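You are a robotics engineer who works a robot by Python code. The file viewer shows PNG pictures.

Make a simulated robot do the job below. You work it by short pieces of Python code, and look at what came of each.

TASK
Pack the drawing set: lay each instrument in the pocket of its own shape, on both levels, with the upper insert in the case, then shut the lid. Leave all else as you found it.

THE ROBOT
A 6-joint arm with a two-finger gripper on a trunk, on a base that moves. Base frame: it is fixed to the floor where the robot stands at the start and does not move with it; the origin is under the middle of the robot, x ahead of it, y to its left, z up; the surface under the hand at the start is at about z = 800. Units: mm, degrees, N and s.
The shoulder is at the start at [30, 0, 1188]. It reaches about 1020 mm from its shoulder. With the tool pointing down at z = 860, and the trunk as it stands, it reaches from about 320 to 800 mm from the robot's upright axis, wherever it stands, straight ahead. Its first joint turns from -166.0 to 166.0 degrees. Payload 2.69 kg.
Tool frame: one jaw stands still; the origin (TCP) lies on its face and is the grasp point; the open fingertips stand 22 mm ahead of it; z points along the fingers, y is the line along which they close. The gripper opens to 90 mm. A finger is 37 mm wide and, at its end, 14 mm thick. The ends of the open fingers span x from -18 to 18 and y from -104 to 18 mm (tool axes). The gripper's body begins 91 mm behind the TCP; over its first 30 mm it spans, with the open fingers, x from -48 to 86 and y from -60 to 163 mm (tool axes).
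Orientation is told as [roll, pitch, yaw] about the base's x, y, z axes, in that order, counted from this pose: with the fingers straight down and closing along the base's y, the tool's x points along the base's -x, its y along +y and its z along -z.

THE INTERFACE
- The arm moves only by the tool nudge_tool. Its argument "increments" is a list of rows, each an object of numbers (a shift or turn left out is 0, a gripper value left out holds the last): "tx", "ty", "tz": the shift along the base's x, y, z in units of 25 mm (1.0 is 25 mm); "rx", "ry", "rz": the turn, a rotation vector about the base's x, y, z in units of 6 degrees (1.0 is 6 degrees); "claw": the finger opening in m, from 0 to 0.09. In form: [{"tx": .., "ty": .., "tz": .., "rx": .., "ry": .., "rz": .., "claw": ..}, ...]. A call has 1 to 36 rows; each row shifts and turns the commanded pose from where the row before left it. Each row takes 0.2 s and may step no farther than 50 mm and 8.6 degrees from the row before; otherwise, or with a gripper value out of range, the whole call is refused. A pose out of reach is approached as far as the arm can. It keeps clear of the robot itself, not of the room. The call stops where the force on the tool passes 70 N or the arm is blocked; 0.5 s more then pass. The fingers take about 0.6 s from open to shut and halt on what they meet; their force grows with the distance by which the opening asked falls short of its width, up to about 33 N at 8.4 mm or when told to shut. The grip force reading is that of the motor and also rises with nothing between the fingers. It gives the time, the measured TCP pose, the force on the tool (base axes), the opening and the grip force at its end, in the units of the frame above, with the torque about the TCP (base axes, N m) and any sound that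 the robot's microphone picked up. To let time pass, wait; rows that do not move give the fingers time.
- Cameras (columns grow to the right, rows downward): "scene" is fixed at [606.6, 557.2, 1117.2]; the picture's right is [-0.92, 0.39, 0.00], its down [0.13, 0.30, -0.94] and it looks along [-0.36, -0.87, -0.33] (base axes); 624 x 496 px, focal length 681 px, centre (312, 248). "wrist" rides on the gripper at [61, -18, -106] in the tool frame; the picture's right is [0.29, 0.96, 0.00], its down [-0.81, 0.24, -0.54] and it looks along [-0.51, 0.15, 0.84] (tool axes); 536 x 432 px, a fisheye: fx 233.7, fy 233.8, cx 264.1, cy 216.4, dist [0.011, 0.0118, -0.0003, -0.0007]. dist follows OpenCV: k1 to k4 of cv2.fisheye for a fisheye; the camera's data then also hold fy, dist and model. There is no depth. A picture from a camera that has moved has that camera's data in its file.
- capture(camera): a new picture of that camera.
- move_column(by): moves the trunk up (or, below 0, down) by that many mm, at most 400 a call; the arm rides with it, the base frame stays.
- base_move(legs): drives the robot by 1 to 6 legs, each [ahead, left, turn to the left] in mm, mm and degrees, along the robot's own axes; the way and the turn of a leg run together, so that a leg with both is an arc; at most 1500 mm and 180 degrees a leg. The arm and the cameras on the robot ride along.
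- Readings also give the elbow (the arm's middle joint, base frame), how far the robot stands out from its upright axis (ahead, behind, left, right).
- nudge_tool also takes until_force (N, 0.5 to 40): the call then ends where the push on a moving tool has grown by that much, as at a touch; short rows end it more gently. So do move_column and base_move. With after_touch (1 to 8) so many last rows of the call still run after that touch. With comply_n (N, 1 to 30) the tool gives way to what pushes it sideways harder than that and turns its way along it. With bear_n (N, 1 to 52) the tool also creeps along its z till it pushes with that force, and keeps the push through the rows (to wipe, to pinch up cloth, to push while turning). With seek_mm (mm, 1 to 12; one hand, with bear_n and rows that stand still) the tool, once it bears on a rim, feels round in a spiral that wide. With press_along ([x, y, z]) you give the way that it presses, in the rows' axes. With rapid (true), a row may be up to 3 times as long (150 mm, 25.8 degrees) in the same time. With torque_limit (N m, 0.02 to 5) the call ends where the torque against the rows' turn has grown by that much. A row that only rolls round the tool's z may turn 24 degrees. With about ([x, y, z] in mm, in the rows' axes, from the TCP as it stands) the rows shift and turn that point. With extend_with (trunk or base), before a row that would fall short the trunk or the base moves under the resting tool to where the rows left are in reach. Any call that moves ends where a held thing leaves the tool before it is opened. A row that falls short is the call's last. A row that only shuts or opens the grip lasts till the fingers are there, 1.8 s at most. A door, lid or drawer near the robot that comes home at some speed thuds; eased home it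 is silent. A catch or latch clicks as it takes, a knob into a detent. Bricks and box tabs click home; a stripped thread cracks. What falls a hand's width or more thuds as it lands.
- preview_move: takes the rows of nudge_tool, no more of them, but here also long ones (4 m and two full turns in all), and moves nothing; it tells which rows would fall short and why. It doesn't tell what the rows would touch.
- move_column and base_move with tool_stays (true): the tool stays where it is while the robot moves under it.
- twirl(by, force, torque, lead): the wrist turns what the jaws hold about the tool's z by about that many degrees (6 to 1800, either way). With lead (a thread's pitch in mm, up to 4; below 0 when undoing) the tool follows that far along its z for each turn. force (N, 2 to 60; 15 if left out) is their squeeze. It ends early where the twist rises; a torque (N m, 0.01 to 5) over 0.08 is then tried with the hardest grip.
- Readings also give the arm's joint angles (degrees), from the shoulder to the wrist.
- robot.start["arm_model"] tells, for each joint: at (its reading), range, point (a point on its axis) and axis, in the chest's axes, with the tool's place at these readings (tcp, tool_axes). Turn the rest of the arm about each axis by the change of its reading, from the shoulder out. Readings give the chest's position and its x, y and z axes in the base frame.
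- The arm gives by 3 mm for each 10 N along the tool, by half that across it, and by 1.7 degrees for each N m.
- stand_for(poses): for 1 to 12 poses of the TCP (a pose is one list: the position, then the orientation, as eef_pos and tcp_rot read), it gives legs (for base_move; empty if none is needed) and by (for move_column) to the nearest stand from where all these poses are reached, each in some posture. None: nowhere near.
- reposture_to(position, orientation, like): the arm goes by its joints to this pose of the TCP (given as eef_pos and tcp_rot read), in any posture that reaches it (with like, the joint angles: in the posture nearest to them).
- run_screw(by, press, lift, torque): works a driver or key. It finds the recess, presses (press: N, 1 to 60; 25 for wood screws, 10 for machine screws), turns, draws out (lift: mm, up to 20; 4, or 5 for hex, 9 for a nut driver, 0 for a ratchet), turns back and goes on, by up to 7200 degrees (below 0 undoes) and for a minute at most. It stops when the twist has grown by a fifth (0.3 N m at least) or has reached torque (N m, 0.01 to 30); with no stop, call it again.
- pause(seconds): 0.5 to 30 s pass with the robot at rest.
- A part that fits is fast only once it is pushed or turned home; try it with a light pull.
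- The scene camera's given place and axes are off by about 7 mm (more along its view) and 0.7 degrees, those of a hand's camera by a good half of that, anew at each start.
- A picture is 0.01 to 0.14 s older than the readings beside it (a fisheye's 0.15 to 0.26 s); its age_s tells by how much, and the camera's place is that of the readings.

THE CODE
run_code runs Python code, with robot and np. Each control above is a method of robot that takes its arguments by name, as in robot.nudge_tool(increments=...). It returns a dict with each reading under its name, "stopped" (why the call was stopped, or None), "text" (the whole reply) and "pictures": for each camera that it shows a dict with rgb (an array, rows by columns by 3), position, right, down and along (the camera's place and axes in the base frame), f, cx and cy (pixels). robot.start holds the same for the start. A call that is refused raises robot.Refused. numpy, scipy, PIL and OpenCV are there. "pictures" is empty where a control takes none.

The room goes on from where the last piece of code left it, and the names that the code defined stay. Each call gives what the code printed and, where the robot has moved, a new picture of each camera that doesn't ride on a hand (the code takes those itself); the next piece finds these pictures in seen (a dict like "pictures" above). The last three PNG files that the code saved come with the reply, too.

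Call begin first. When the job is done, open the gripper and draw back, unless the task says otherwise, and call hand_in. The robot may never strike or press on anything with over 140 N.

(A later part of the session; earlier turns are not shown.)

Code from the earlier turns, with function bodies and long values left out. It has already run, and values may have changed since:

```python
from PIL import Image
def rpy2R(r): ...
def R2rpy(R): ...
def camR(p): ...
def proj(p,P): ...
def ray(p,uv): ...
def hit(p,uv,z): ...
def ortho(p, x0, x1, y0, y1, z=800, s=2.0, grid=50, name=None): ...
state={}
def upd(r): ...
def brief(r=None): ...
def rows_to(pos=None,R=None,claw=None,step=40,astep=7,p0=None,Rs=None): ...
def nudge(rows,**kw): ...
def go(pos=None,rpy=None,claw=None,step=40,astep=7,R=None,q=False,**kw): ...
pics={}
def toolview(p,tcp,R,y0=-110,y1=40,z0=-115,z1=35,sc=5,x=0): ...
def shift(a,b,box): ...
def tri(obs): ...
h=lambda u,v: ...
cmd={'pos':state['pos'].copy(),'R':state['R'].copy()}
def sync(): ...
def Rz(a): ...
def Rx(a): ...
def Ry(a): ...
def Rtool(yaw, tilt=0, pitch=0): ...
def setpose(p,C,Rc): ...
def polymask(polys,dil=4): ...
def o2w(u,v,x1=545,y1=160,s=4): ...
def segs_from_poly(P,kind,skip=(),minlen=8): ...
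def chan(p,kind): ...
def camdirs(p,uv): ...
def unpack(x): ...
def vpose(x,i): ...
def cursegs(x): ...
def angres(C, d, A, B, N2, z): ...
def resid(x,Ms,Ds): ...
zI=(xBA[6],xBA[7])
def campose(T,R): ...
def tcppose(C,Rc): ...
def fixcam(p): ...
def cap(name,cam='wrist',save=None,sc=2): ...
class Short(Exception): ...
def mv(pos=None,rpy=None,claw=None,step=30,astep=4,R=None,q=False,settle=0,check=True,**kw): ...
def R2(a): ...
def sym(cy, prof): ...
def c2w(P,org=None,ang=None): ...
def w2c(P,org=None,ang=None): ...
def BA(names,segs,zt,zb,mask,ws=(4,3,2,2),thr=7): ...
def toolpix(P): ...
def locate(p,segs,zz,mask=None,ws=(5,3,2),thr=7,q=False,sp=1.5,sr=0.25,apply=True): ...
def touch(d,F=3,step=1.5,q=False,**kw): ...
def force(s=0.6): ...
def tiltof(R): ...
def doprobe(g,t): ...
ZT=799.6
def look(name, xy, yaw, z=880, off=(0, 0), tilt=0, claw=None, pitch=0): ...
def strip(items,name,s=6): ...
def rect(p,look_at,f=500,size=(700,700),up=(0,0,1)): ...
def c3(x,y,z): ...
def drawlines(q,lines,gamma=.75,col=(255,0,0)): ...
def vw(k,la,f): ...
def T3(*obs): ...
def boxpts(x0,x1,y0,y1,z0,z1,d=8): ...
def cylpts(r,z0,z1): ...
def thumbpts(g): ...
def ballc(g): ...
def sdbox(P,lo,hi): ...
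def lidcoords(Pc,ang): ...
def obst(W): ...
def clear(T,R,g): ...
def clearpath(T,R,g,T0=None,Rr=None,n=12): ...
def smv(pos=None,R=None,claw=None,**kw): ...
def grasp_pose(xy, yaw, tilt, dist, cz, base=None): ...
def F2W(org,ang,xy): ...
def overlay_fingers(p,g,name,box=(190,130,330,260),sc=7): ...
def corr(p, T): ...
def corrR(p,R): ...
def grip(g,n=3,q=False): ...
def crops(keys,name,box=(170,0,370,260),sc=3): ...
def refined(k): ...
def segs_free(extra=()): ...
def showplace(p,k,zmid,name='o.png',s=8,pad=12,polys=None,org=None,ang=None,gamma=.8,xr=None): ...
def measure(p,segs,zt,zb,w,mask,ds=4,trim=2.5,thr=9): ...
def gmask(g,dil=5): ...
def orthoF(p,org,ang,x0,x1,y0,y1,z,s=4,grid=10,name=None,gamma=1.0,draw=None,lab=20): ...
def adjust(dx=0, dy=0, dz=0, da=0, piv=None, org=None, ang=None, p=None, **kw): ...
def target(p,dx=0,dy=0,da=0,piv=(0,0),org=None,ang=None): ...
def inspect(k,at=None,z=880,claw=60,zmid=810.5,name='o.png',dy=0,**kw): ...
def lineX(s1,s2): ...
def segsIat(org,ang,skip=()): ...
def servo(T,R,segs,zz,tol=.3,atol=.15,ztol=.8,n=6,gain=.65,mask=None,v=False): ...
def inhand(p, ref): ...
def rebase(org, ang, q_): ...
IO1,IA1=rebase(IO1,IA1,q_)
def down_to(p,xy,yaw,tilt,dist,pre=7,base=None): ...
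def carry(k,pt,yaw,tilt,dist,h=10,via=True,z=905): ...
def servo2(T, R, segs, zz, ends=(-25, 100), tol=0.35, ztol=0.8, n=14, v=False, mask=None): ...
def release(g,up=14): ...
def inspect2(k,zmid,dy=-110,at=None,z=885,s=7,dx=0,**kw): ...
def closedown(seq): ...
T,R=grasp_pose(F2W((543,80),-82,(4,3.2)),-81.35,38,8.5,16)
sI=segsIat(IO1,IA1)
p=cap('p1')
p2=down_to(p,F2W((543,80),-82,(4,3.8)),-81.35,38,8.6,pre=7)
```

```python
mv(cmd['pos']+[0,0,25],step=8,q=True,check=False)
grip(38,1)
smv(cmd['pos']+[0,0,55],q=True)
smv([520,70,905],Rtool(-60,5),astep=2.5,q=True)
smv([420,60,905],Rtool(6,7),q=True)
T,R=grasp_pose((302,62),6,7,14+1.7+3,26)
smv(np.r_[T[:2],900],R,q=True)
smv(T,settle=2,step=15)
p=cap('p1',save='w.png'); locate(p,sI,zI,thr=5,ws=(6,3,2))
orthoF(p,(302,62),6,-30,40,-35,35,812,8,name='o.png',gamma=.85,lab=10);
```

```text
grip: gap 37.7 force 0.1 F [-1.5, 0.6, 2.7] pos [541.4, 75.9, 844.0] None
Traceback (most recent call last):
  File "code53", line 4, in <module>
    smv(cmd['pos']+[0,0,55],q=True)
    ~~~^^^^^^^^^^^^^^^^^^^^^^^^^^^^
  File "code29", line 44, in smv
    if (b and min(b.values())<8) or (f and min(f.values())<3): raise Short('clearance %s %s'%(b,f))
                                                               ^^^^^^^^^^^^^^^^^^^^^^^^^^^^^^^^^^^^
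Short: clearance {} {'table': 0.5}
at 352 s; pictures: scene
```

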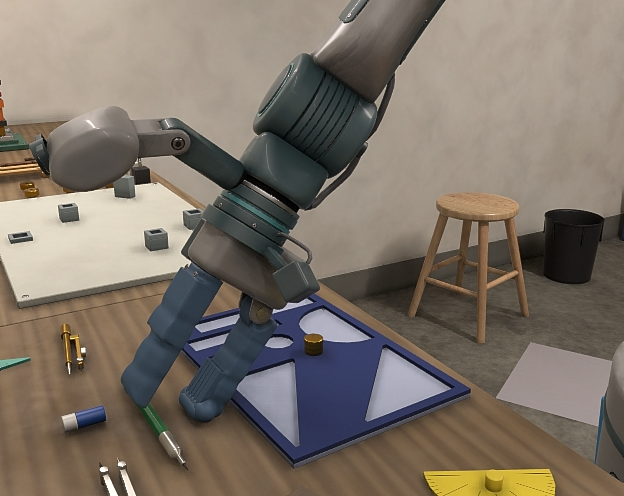

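```python
print(state['r']['text'])
mv(cmd['pos']+[0,0,65],step=15,q=True)
smv([520,70,915],Rtool(-60,5),astep=2.5,q=True)
smv([380,40,930],Rtool(0,0,15),claw=90,settle=2)
p=cap('f1',save='w.png')
```

```text
t: 352.1
eef_pos: [541.4, 75.9, 844.0]
tcp_rot: [38.0, 0.2, -81.4]
ft_force: [-1.5, 0.6, 2.7]
mean force: [-0.27, 0.16, 1.95]
torque: [-0.06, 0.13, -0.01]
finger_gap: 37.7
grasp_force: 0.1
joint angles: [23.6, 20.5, 0.0, 123.6, 83.2, 19.5, -19.1]
elbow: [163.6, 156.2, 1311.2]
joints allow a turn about the tool's z of: [190.0, -150.0]
trunk travel left (down, up): [-15.0, 525.0]
robot x, y, heading: [-28.6, 223.7, -0.3]
stands out: [648.0, 270.0, 270.0, 270.0]
chest position: [-29.0, 225.1, 945.5]
chest axes: [[1.0, -0.0004, -0.0022], [0.0004, 1.0, 0.0007], [0.0022, -0.0007, 1.0]]
t 361.5 pos [379.3, 39.7, 930.0] rot [0.3, 14.9, 0.3] err [-0.7 -0.3  0. ] [ 0.3 -0.1  0.2] F [-0.1, -0.2, -0.3] gap 90.2 grip 0.1 J [-5.9, 71.2, -20.8] stopped None
at 362 s; pictures: scene, w.png
```

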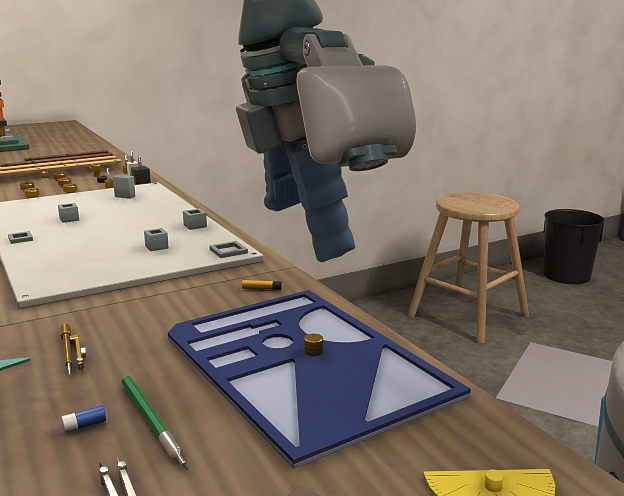

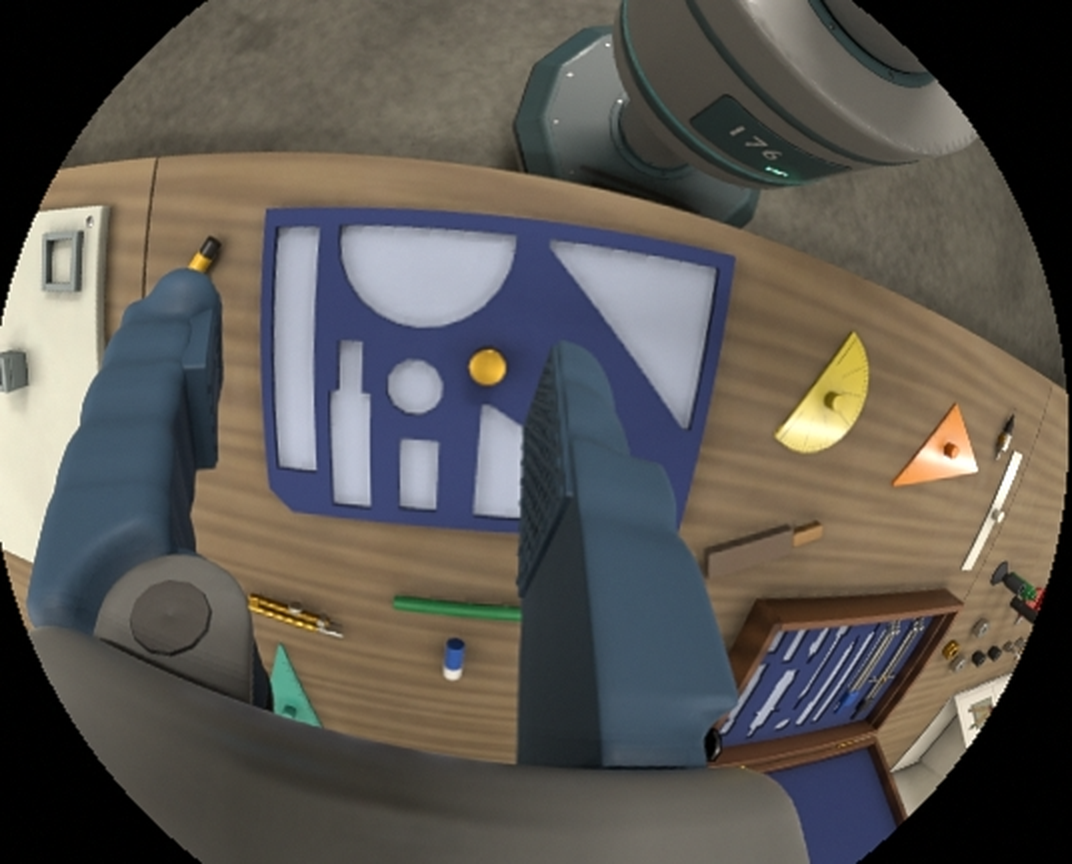

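```python
smv([260,-120,930],Rtool(-30,0,15),settle=2)
cap('f2')
smv([150,-200,930],Rtool(-50,0,0),settle=2)
cap('f3')
smv([150,-200,930],Rtool(20,0,0),settle=2)
cap('f4')
for k in ('f2','f3','f4'): Image.fromarray(pics[k]['rgb']).resize((1072,864),Image.LANCZOS).save(k+'.png')
```

```text
t 363.6 pos [259.2, -119.3, 929.0] rot [0.3, 15.0, -29.8] err [-0.8  0.7 -1. ] [ 0.3 -0.1  0.1] F [0.6, 0.2, 1.1] gap 90.2 grip 0.0 J [-5.3, 72.0, -18.4] stopped None 
t 365.6 pos [150.0, -201.5, 927.8] rot [0.2, -0.1, -49.8] err [ 0.  -1.5 -2.2] [ 0.1 -0.2  0.2] F [-0.8, -0.6, -1.2] gap 90.2 grip 0.0 J [0.2, 56.9, -21.1] stopped None 
t 369.8 pos [148.5, -200.0, 928.6] rot [0.1, -0.2, 20.2] err [-1.5  0.  -1.4] [ 0.2 -0.2  0.2] F [-0.3, -0.8, -0.1] gap 90.2 grip 0.1 J [0.2, 57.0, -91.2] stopped None
at 370 s; pictures: scene, f2.png, f3.png, f4.png
```

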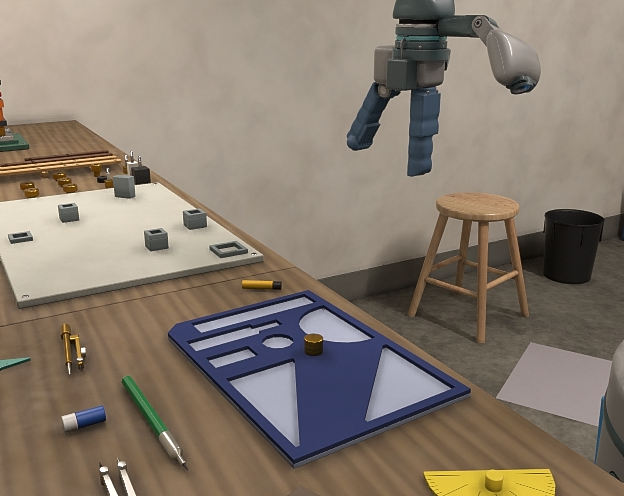

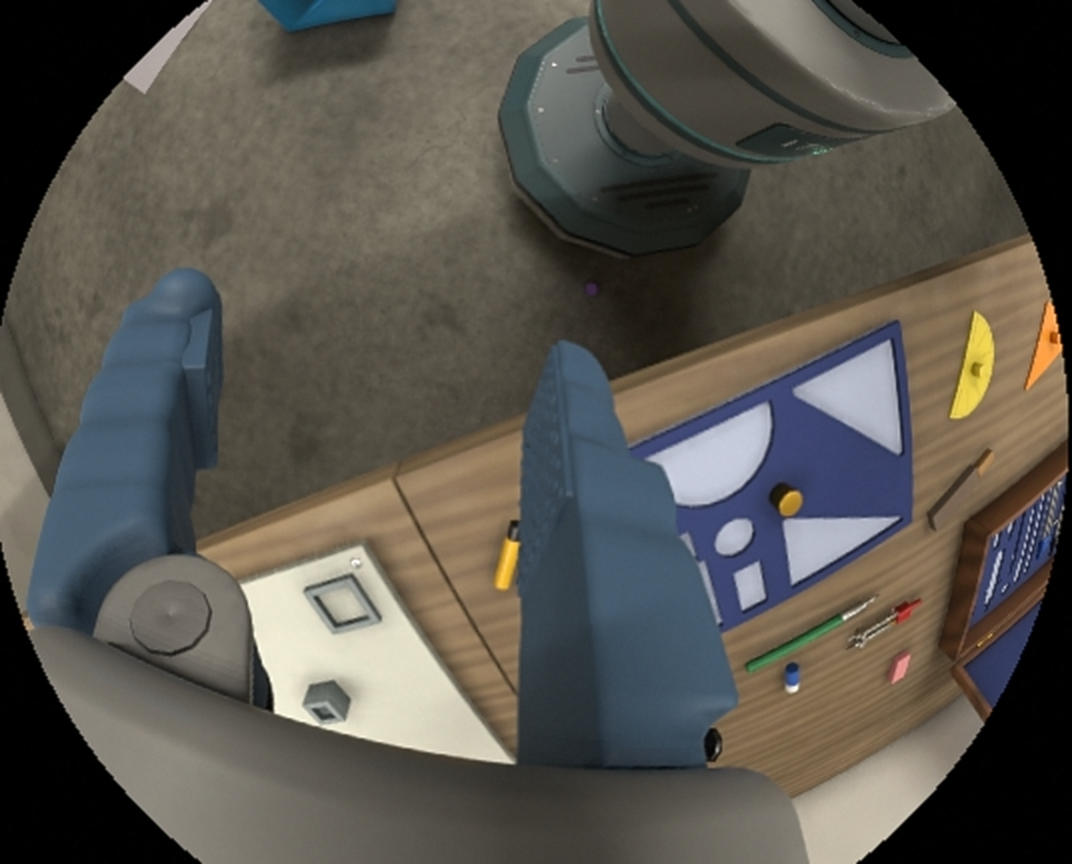

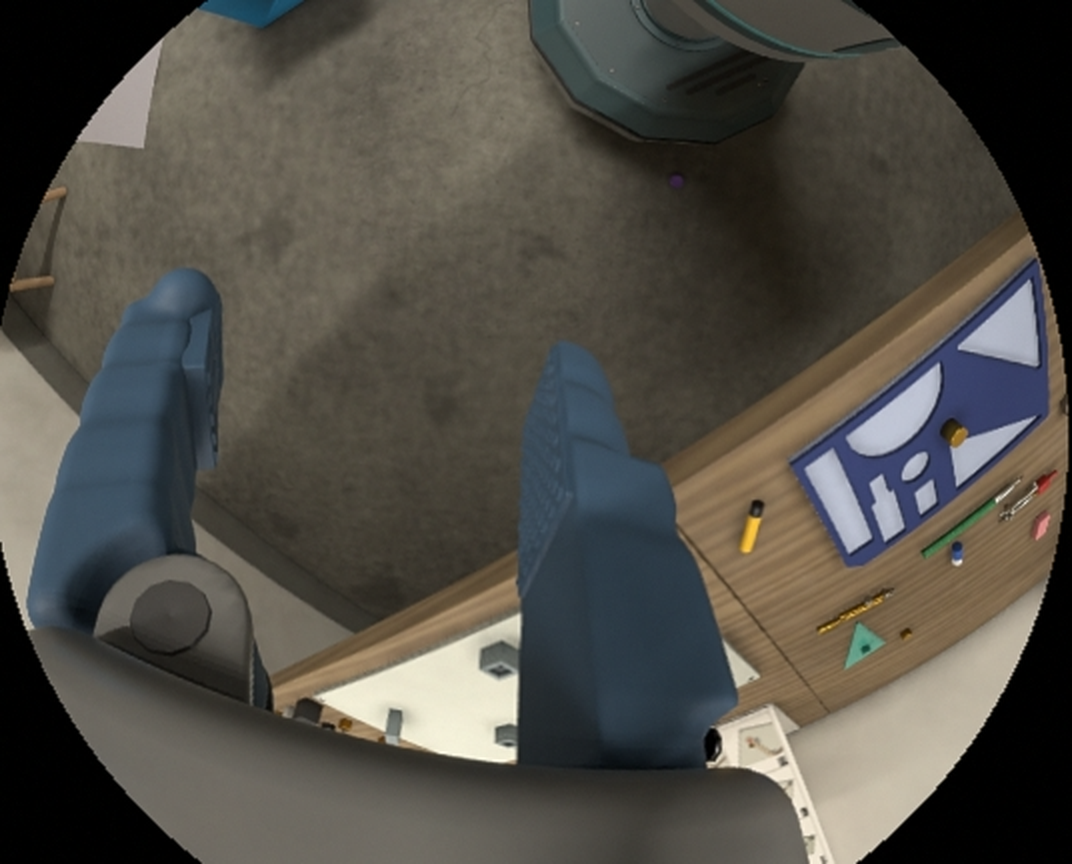

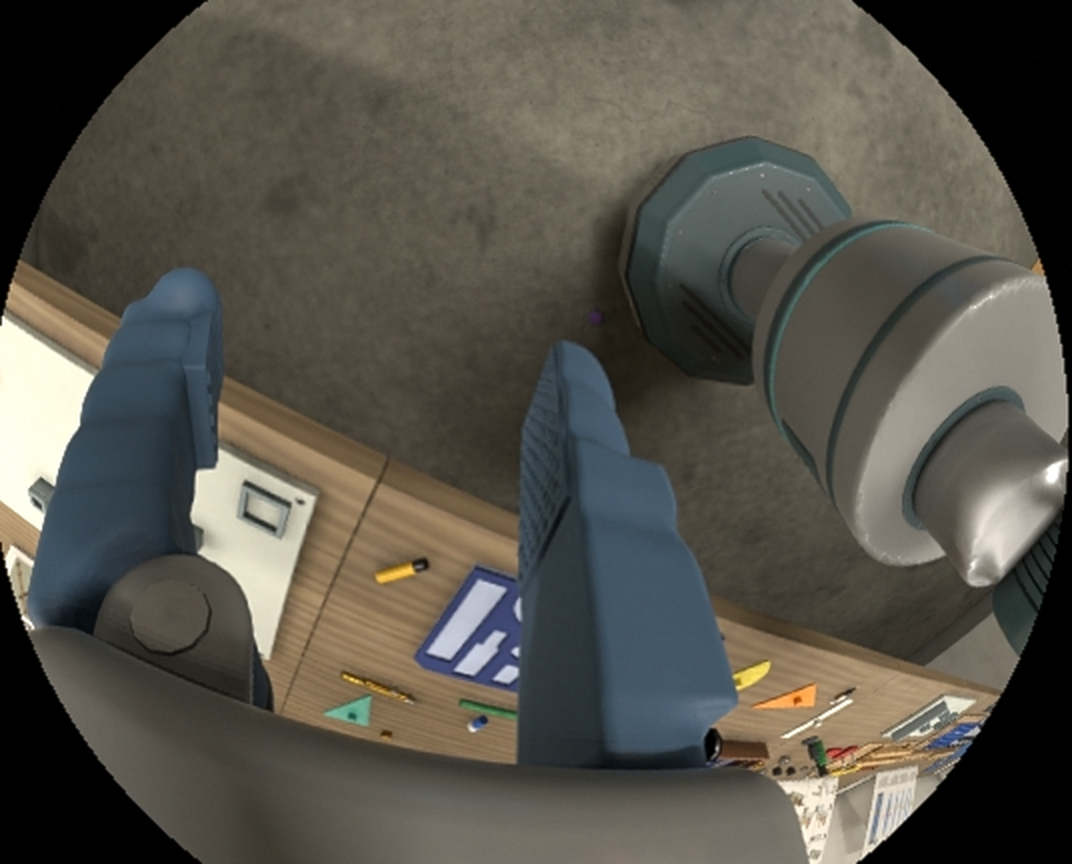

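```python
for k,uv in (('f2',(591,289)),('f3',(677,181)),('f4',(596,317))): print(hit(pics[k],h(*uv),10).round(0))
print(tri([(pics['f2'],h(591,289)),(pics['f3'],h(677,181)),(pics['f4'],h(596,317))]))
TIN=np.mean([hit(pics[k],h(*uv),10) for k,uv in (('f2',(591,289)),('f3',(677,181)),('f4',(596,317)))],0)
for yaw in (0,-45,-90):
    r=robot.stand_for(poses=[[float(TIN[0]),float(TIN[1]),22.,7.,0.,float(yaw)]]); print(r['text'])
# the room around the robot
print('blue stool',hit(pics['f2'],h(293,30),0).round(0),hit(pics['f2'],h(392,12),0).round(0),hit(pics['f3'],h(262,26),0).round(0))
ortho(pics['f2'],-900,600,-1100,900,0,0.55,grid=200,name='o.png');
```

```text
[283.  83.  10.]
[281.  81.  10.]
[285.  84.  10.]
(array([282.28442898,  81.27884417,  15.8430733 ]), [0.6, 2.3, 1.7])
legs: None
by: None
legs: None
by: None
legs: None
by: None
blue stool [-547. -436.    0.] [-496. -196.    0.] [-556. -448.    0.]
at 370 s; pictures: scene, o.png
```

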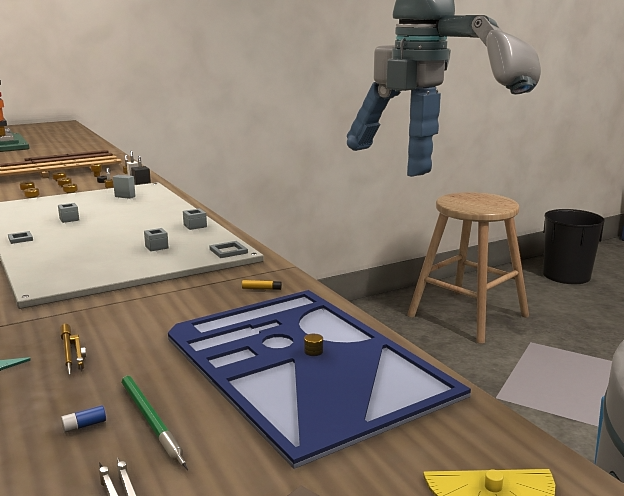

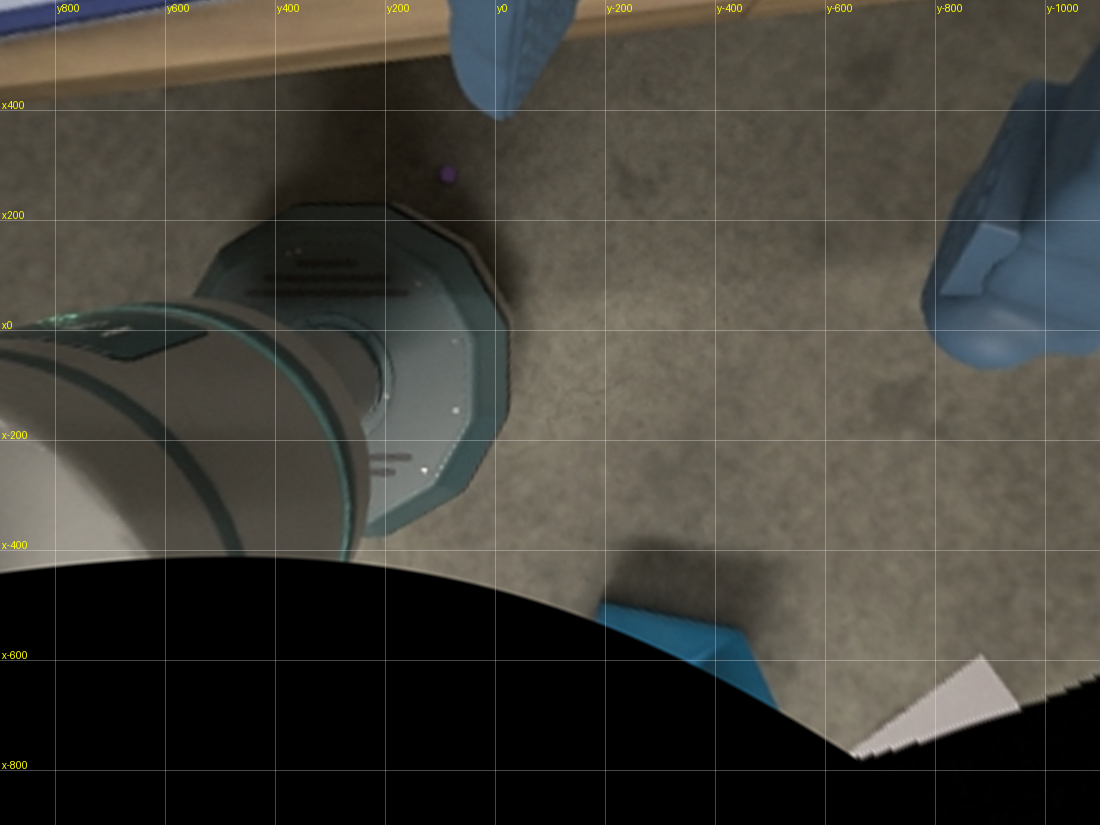

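```python
def grip(g,n=3,q=False,floor=None):
    if g>state['r']['finger_gap']+6:
        low=min((thumbpts(x_)@cmd['R'].T+cmd['pos'])[:,2].min() for x_ in np.linspace(state['r']['finger_gap'],g,5))
        if low<(ZT+25 if floor is None else floor): raise Short('thumb would sweep at z %.1f'%low)
    r=nudge([dict(claw=g/1000)]+[dict() for i in range(n)])
    if not q: print('grip: gap',r['finger_gap'],'force',r['grasp_force'],'F',r['ft_force'],'pos',r['eef_pos'],r['stopped'])
    return r
smv([300,-60,930],Rtool(0),q=True)
smv([460,50,900],Rtool(0),q=True,settle=2)
p=cap('k6')
orthoF(p,(0,0),0,280,600,-170,220,zI[0],3,grid=20,name='o.png');
```

```text
at 374 s; pictures: scene, o.png
```

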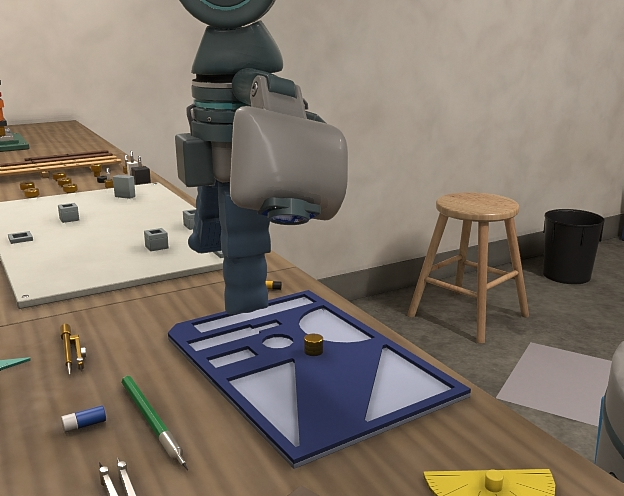

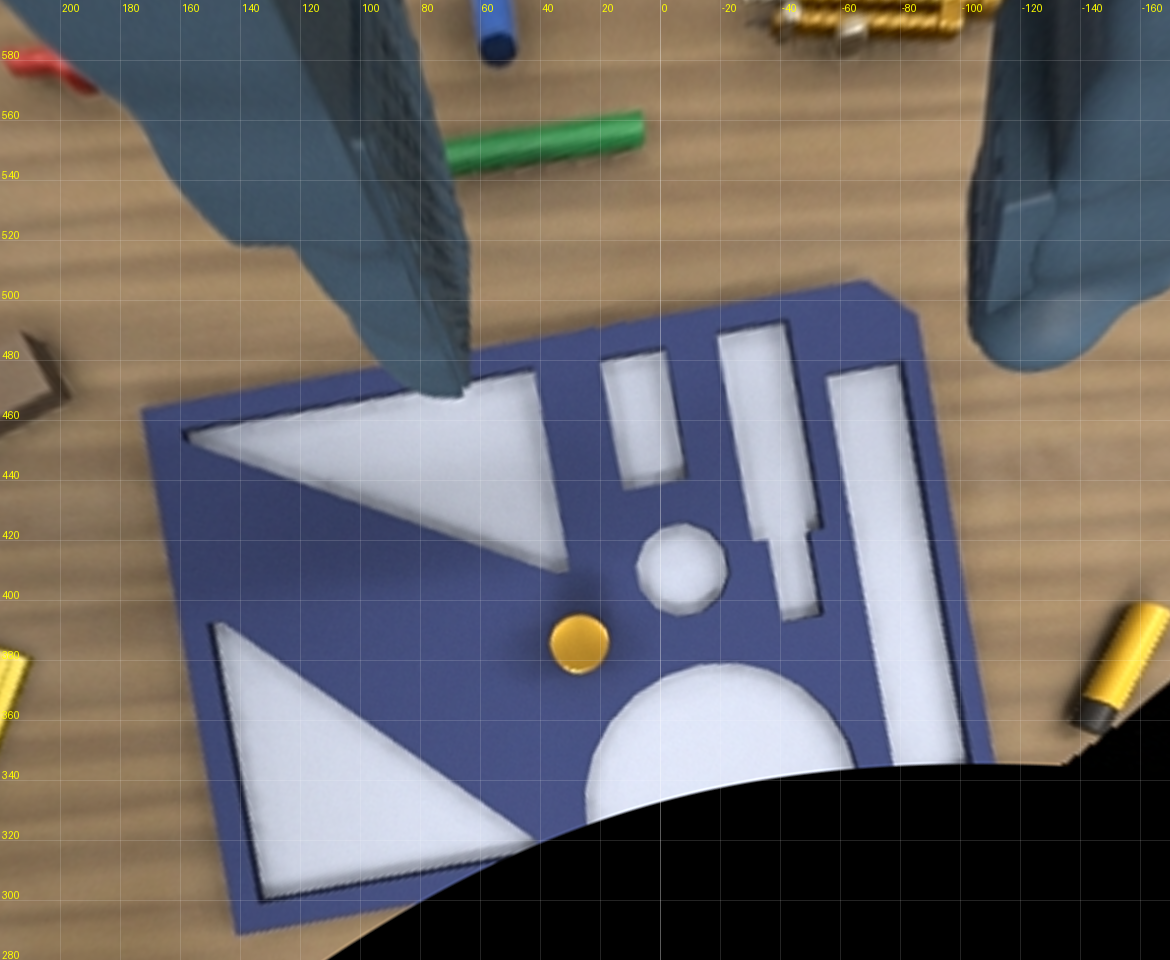

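```python
IO1=np.array([399.,30.2]); IA1=10.25
def findinsert(p,org,ang,ws=(6,4,3,2),skip=(),zz=None):
    q_=dict(p); q_.pop('tcp0',None); q_.pop('R0',None)
    locate(q_,segsIat(org,ang,skip),zz or zI,thr=5,ws=ws,sp=4,sr=.6)
    return rebase(org,ang,q_)
IO1,IA1=findinsert(p,IO1,IA1); print(IO1,IA1); sI=segsIat(IO1,IA1)
pc=F2W((543,80),-82,(-2,3.8)); print('pen in insert frame',w2c(pc,IO1,IA1))
yawP=IA1-90
T,R=grasp_pose(pc,yawP,-4,7.5,22)
smv(np.r_[T[:2],900],R,claw=40,q=True)
smv(T,settle=2,step=15)
p=cap('p1',save='w.png'); locate(p,sI,zI,thr=5,ws=(6,3,2))
orthoF(p,IO1,IA1,70,190,-70,110,804.3,6,name='o.png',gamma=.85,lab=10);
```

```text
loc n 581 inl 572 med 0.07 dv [ 1.21  1.14 -1.94 -0.06  0.41  0.13] sd [0.12 0.11 0.08] TCP [460.31  51.84 898.06]
[397.73904928  29.18941208] 10.124654128482652
pen in insert frame [155.80243878  26.34162004]
t 379.7 pos [555.0, 84.0, 841.4] rot [-3.9, 0.1, -79.6] err [-0.4 -0.1 -2.1] [ 0.1 -0.1  0.3] F [-0.6, 0.5, -0.2] gap 39.7 grip 0.2 J [-1.7, 58.3, 66.8] stopped None 
loc n 162 inl 161 med 0.09 dv [-0.11 -0.02 -0.01  0.03 -0.08  0.07] sd [0.15 0.32 0.55] TCP [554.89  83.98 841.39]
at 380 s; pictures: scene, w.png, o.png
```

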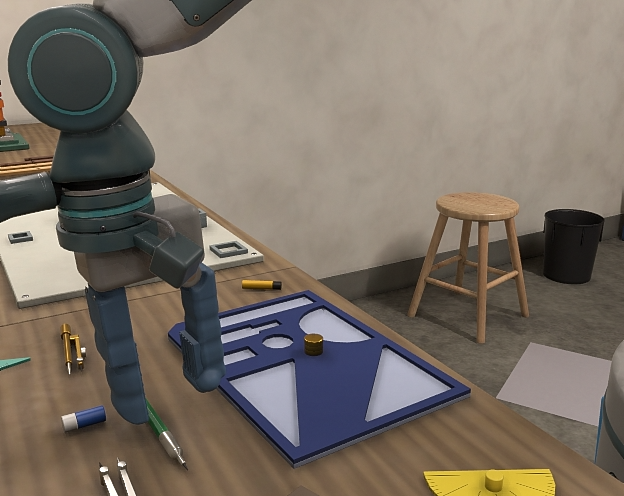

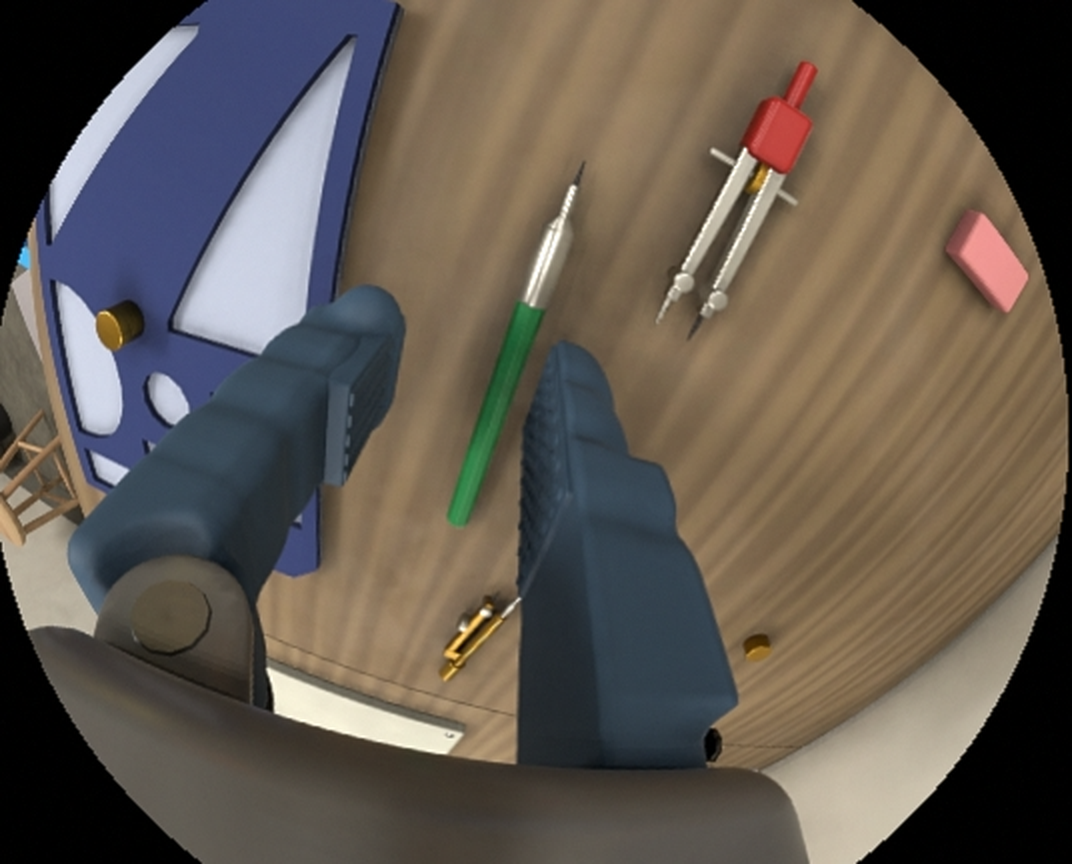

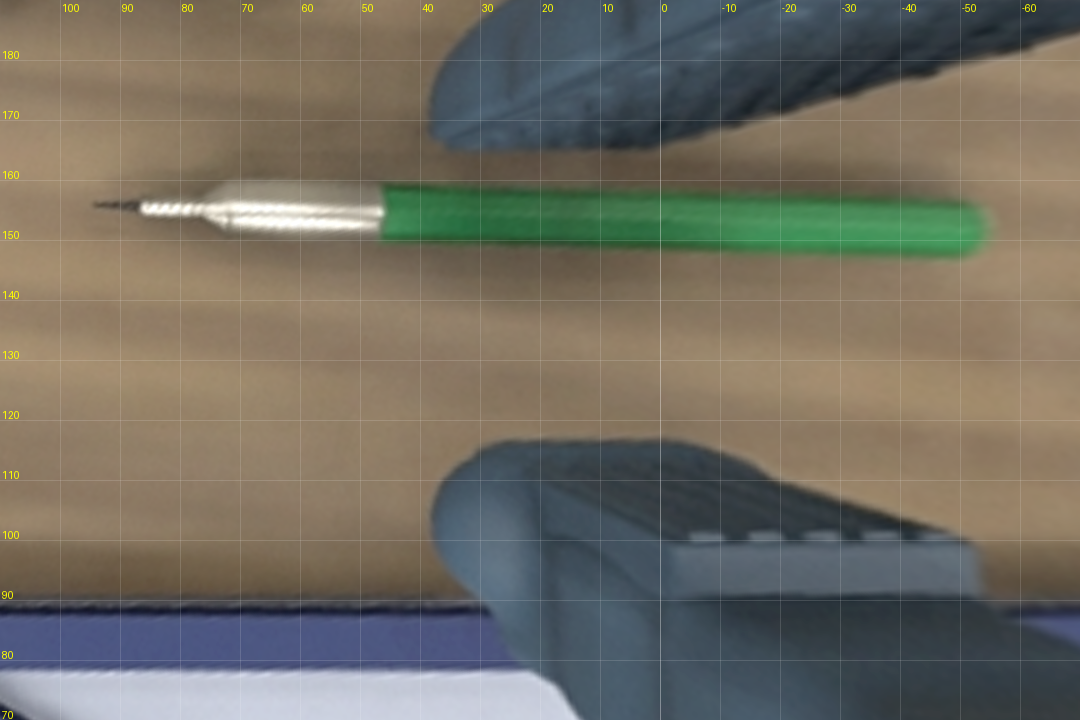

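```python
def corner(p): 
    c=p['tcp']+22*p['R'][:,2]; return np.r_[w2c(c,IO1,IA1),c[2]-ZT].round(2)
p2=down_to(p,c2w([154.2,25],IO1,IA1),yawP,-4,6.5,pre=7)
locate(p2,sI,zI,thr=5,q=True); print(corner(p2))
U=np.r_[R2(IA1)@[1,0],0]; Vv=np.r_[R2(IA1)@[0,1],0]; Z=np.array([0,0,1.])
mv(cmd['pos']+Z*.6,q=True,check=False)
mv(cmd['pos']-U*54-Vv*8,step=3,settle=2,check=False)
p=cap('p3',save='w.png'); locate(p,sI,zI,thr=5); print(corner(p))
orthoF(p,IO1,IA1,50,130,-80,110,804.3,6,name='o.png',gamma=.85,lab=10);
```

```text
touch [553.0, 82.5, 821.9] [-4.1, -0.2, -80.0] F [0.0, -0.3, 0.6] gap 39.7 stopped stopped in row 7: the force on the tool 
[161.04  25.52   0.92]
t 387.3 pos [501.3, 65.7, 823.4] rot [-4.1, -0.2, -80.1] err [-0.5  0.6  0.9] [-0.1 -0.1  0.1] F [0.1, 0.0, 0.6] gap 39.7 grip 0.0 J [-2.6, 51.8, 65.0] stopped None 
loc n 267 inl 267 med 0.08 dv [-0.1   0.75 -1.51 -0.03 -0.01  0.06] sd [0.04 0.1  0.11] TCP [501.2   66.45 821.89]
[106.83  18.41   0.35]
at 387 s; pictures: scene, w.png, o.png
```

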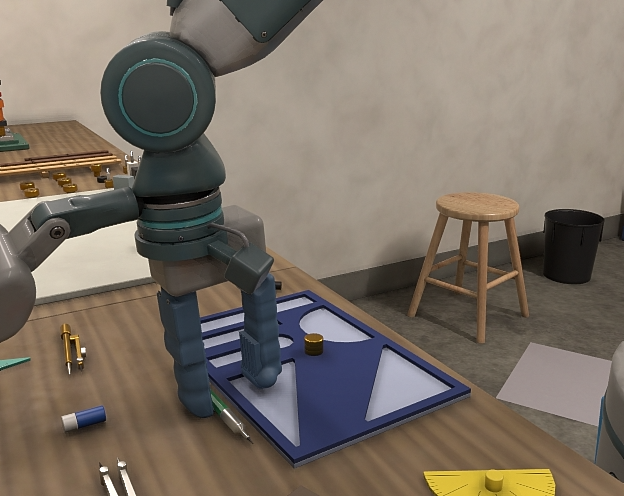

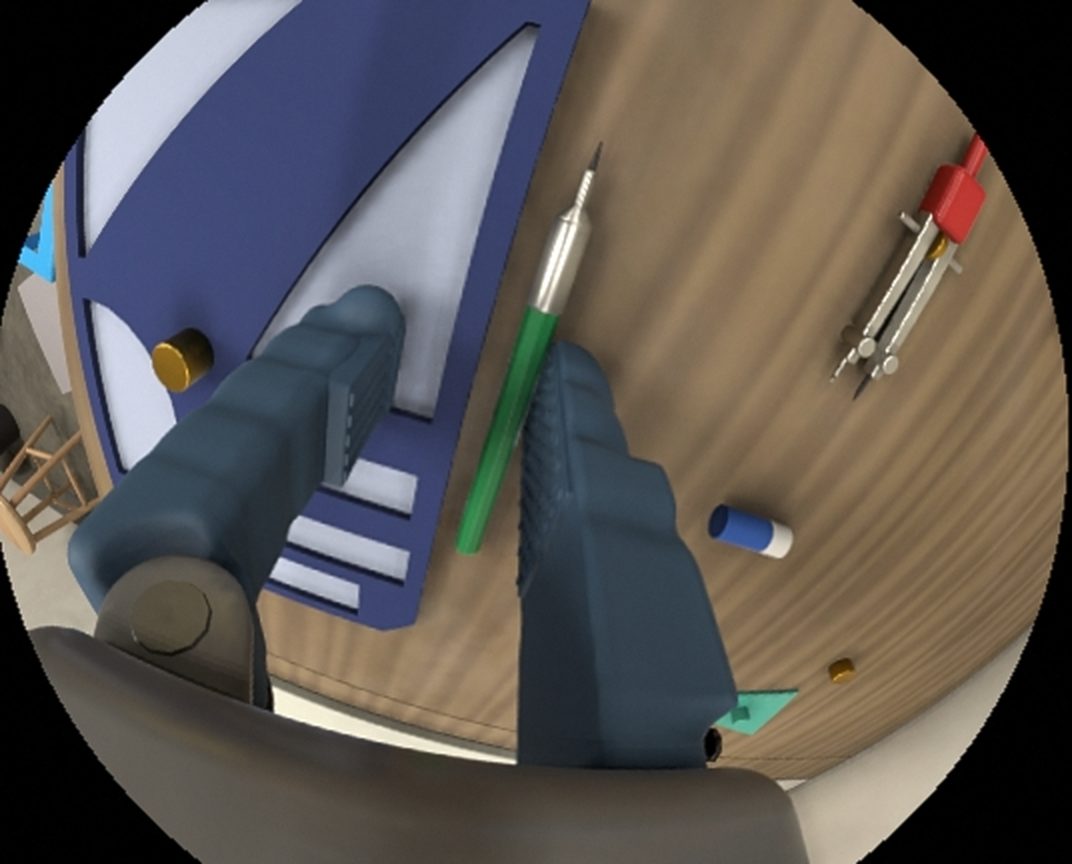

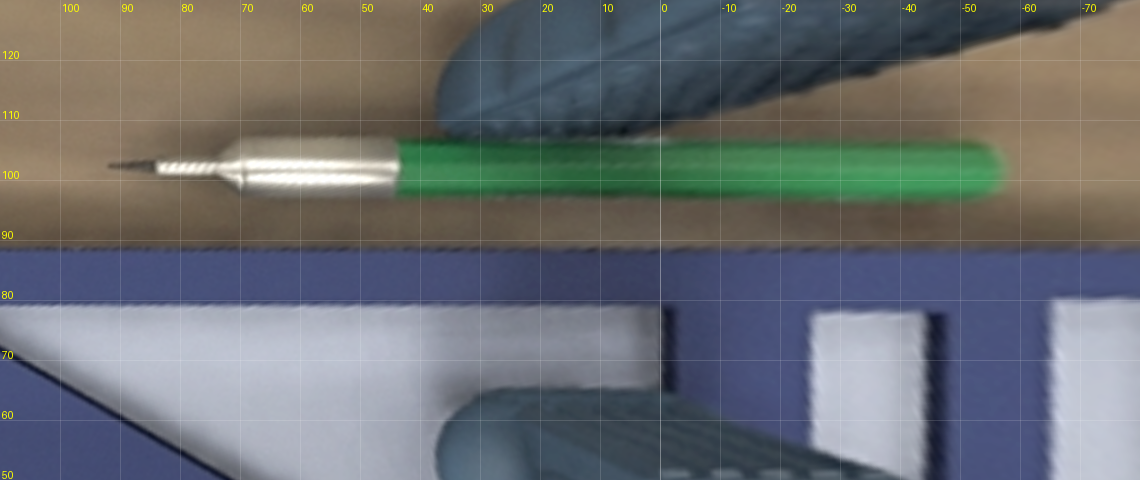

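```python
mv(cmd['pos']-U*9.3-Vv*2,step=1.5,settle=2,check=False,q=True)
keys=[]
def snap(k):
    p=cap(k); locate(p,sI,zI,thr=5,q=True,sp=6,sr=1,ws=(6,3,2)); print(k,'corner vs insert',corner(p),'insert moved',np.r_[w2c(p['tcp0'],IO1,IA1)-w2c(p['tcp'],IO1,IA1)].round(1),state['r']['ft_force']); keys.append(k); return p
snap('r0')
mv(cmd['pos']-U*3+Z*4,step=1,settle=1,check=False,q=True); snap('r1')
mv(cmd['pos']-U*3.5+Z*3.5,step=1,settle=1,check=False,q=True); snap('r2')
Image.fromarray(np.vstack([orthoF(pics[k],IO1,IA1,65,115,-80,110,807,6,gamma=.85,lab=10) for k in keys])).save('o.png')
```

```text
r0 corner vs insert [98.44 16.29  0.57] insert moved [-2.1 -1.3] [0.8, -0.6, 1.0]
r1 corner vs insert [98.78 16.62  4.52] insert moved [-4.4 -0.8] [0.9, 0.9, -0.6]
r2 corner vs insert [94.39 15.27  5.7 ] insert moved [-1.7 -2. ] [-0.2, -0.6, -0.4]
at 392 s; pictures: scene, o.png
```

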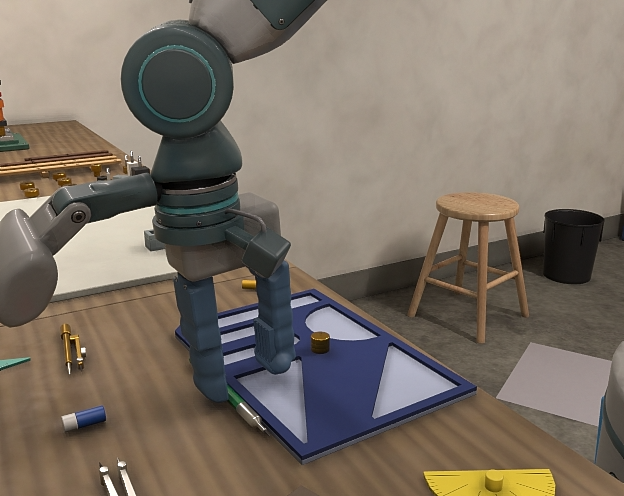

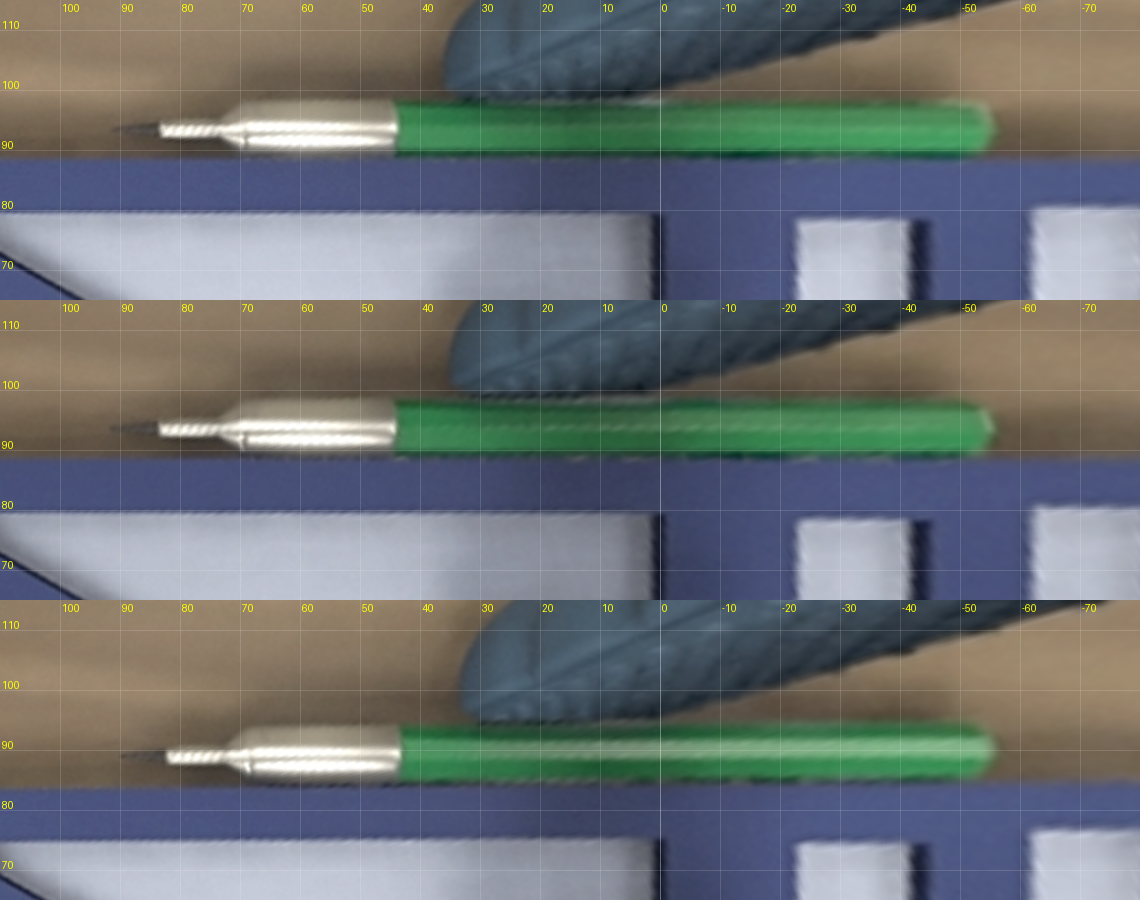

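```python
def shiftI(dx,dy=0):
    global IO1,sI
    IO1=IO1+R2(IA1)@[dx,dy]; sI=segsIat(IO1,IA1)
shiftI(-6.5,-1)
p=cap('r2'); keys=[]; snap('r2')
Image.fromarray(np.vstack([orthoF(pics['r2'],IO1,IA1,65,115,-80,110,z,6,gamma=.85,lab=10) for z in (804.3,807)])).save('o.png')
s_=cap('s','scene'); Image.fromarray(s_['rgb']).crop((170,350,330,470)).resize((1280,960),Image.LANCZOS).save('s.png')
```

```text
r2 corner vs insert [98.7  16.28  7.3 ] insert moved [ 0.3 -1.8] [-0.2, -0.6, -0.4]
at 392 s; pictures: o.png, s.png
```

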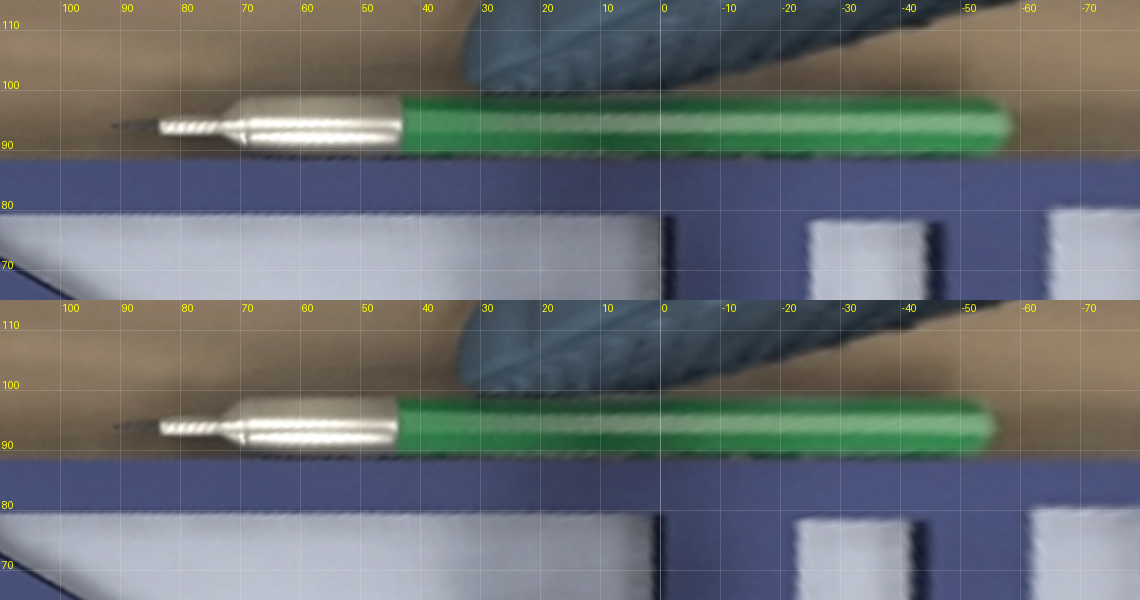

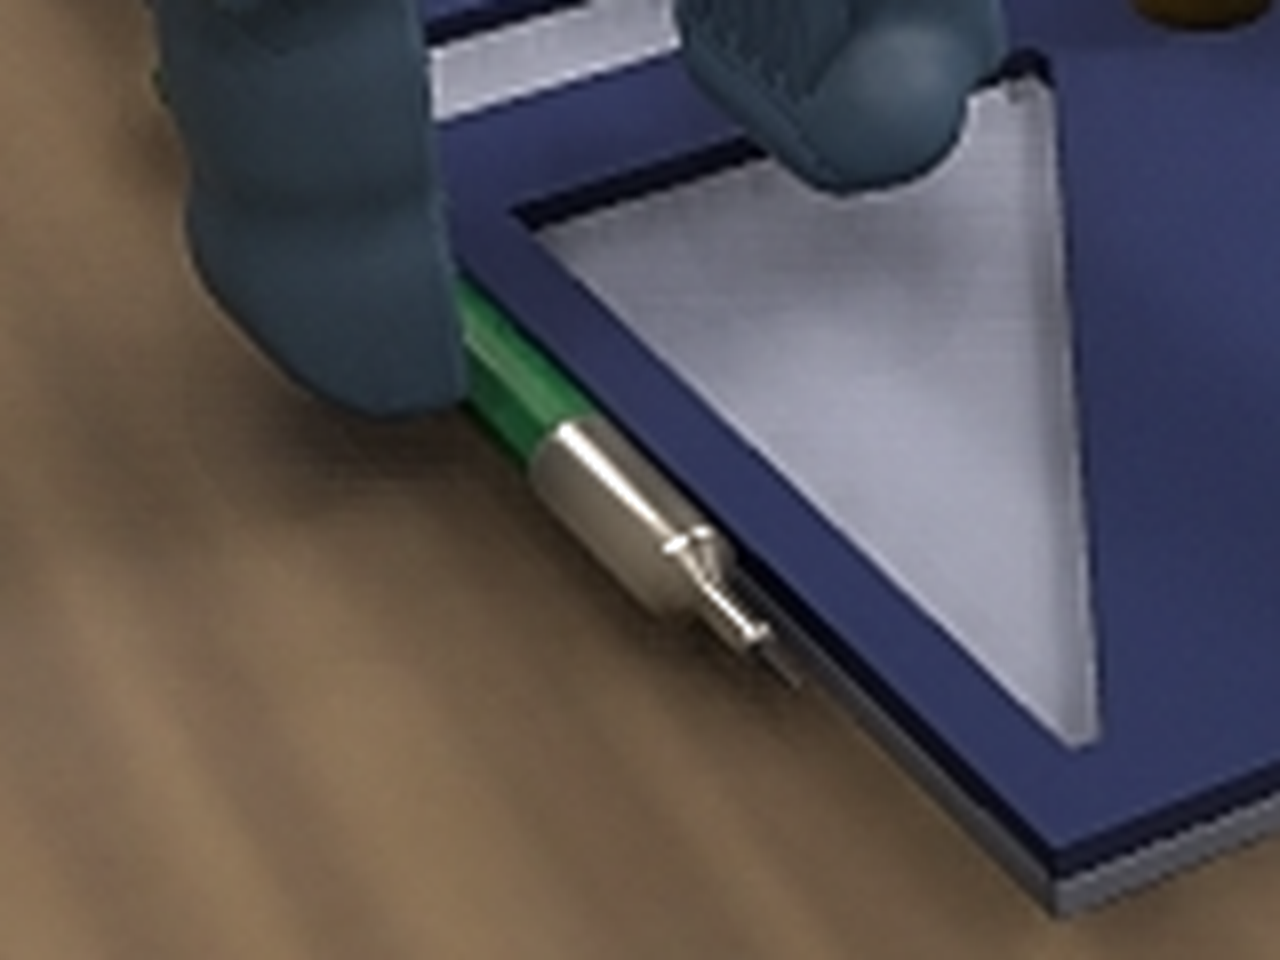

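```python
keys=['r2']
mv(cmd['pos']-U*3,step=1,settle=1,check=False,q=True); shiftI(-2); snap('r3')
mv(cmd['pos']-U*2+Z*1.2,step=1,settle=1,check=False,q=True); shiftI(-1.5); snap('r4')
Image.fromarray(np.vstack([orthoF(pics[k],IO1,IA1,65,115,-80,110,807,6,gamma=.85,lab=10) for k in keys[-1:]])).save('o.png')
overlay_fingers(pics['r4'],40,'m.png',box=(215,120,315,290),sc=6)
```

```text
r3 corner vs insert [98.2  16.83  7.81] insert moved [-1.   0.3] [0.6, 0.6, 0.8]
r4 corner vs insert [96.85 17.25  8.44] insert moved [-0.5  0.9] [0.8, -0.1, 0.3]
at 394 s; pictures: scene, o.png, m.png
```

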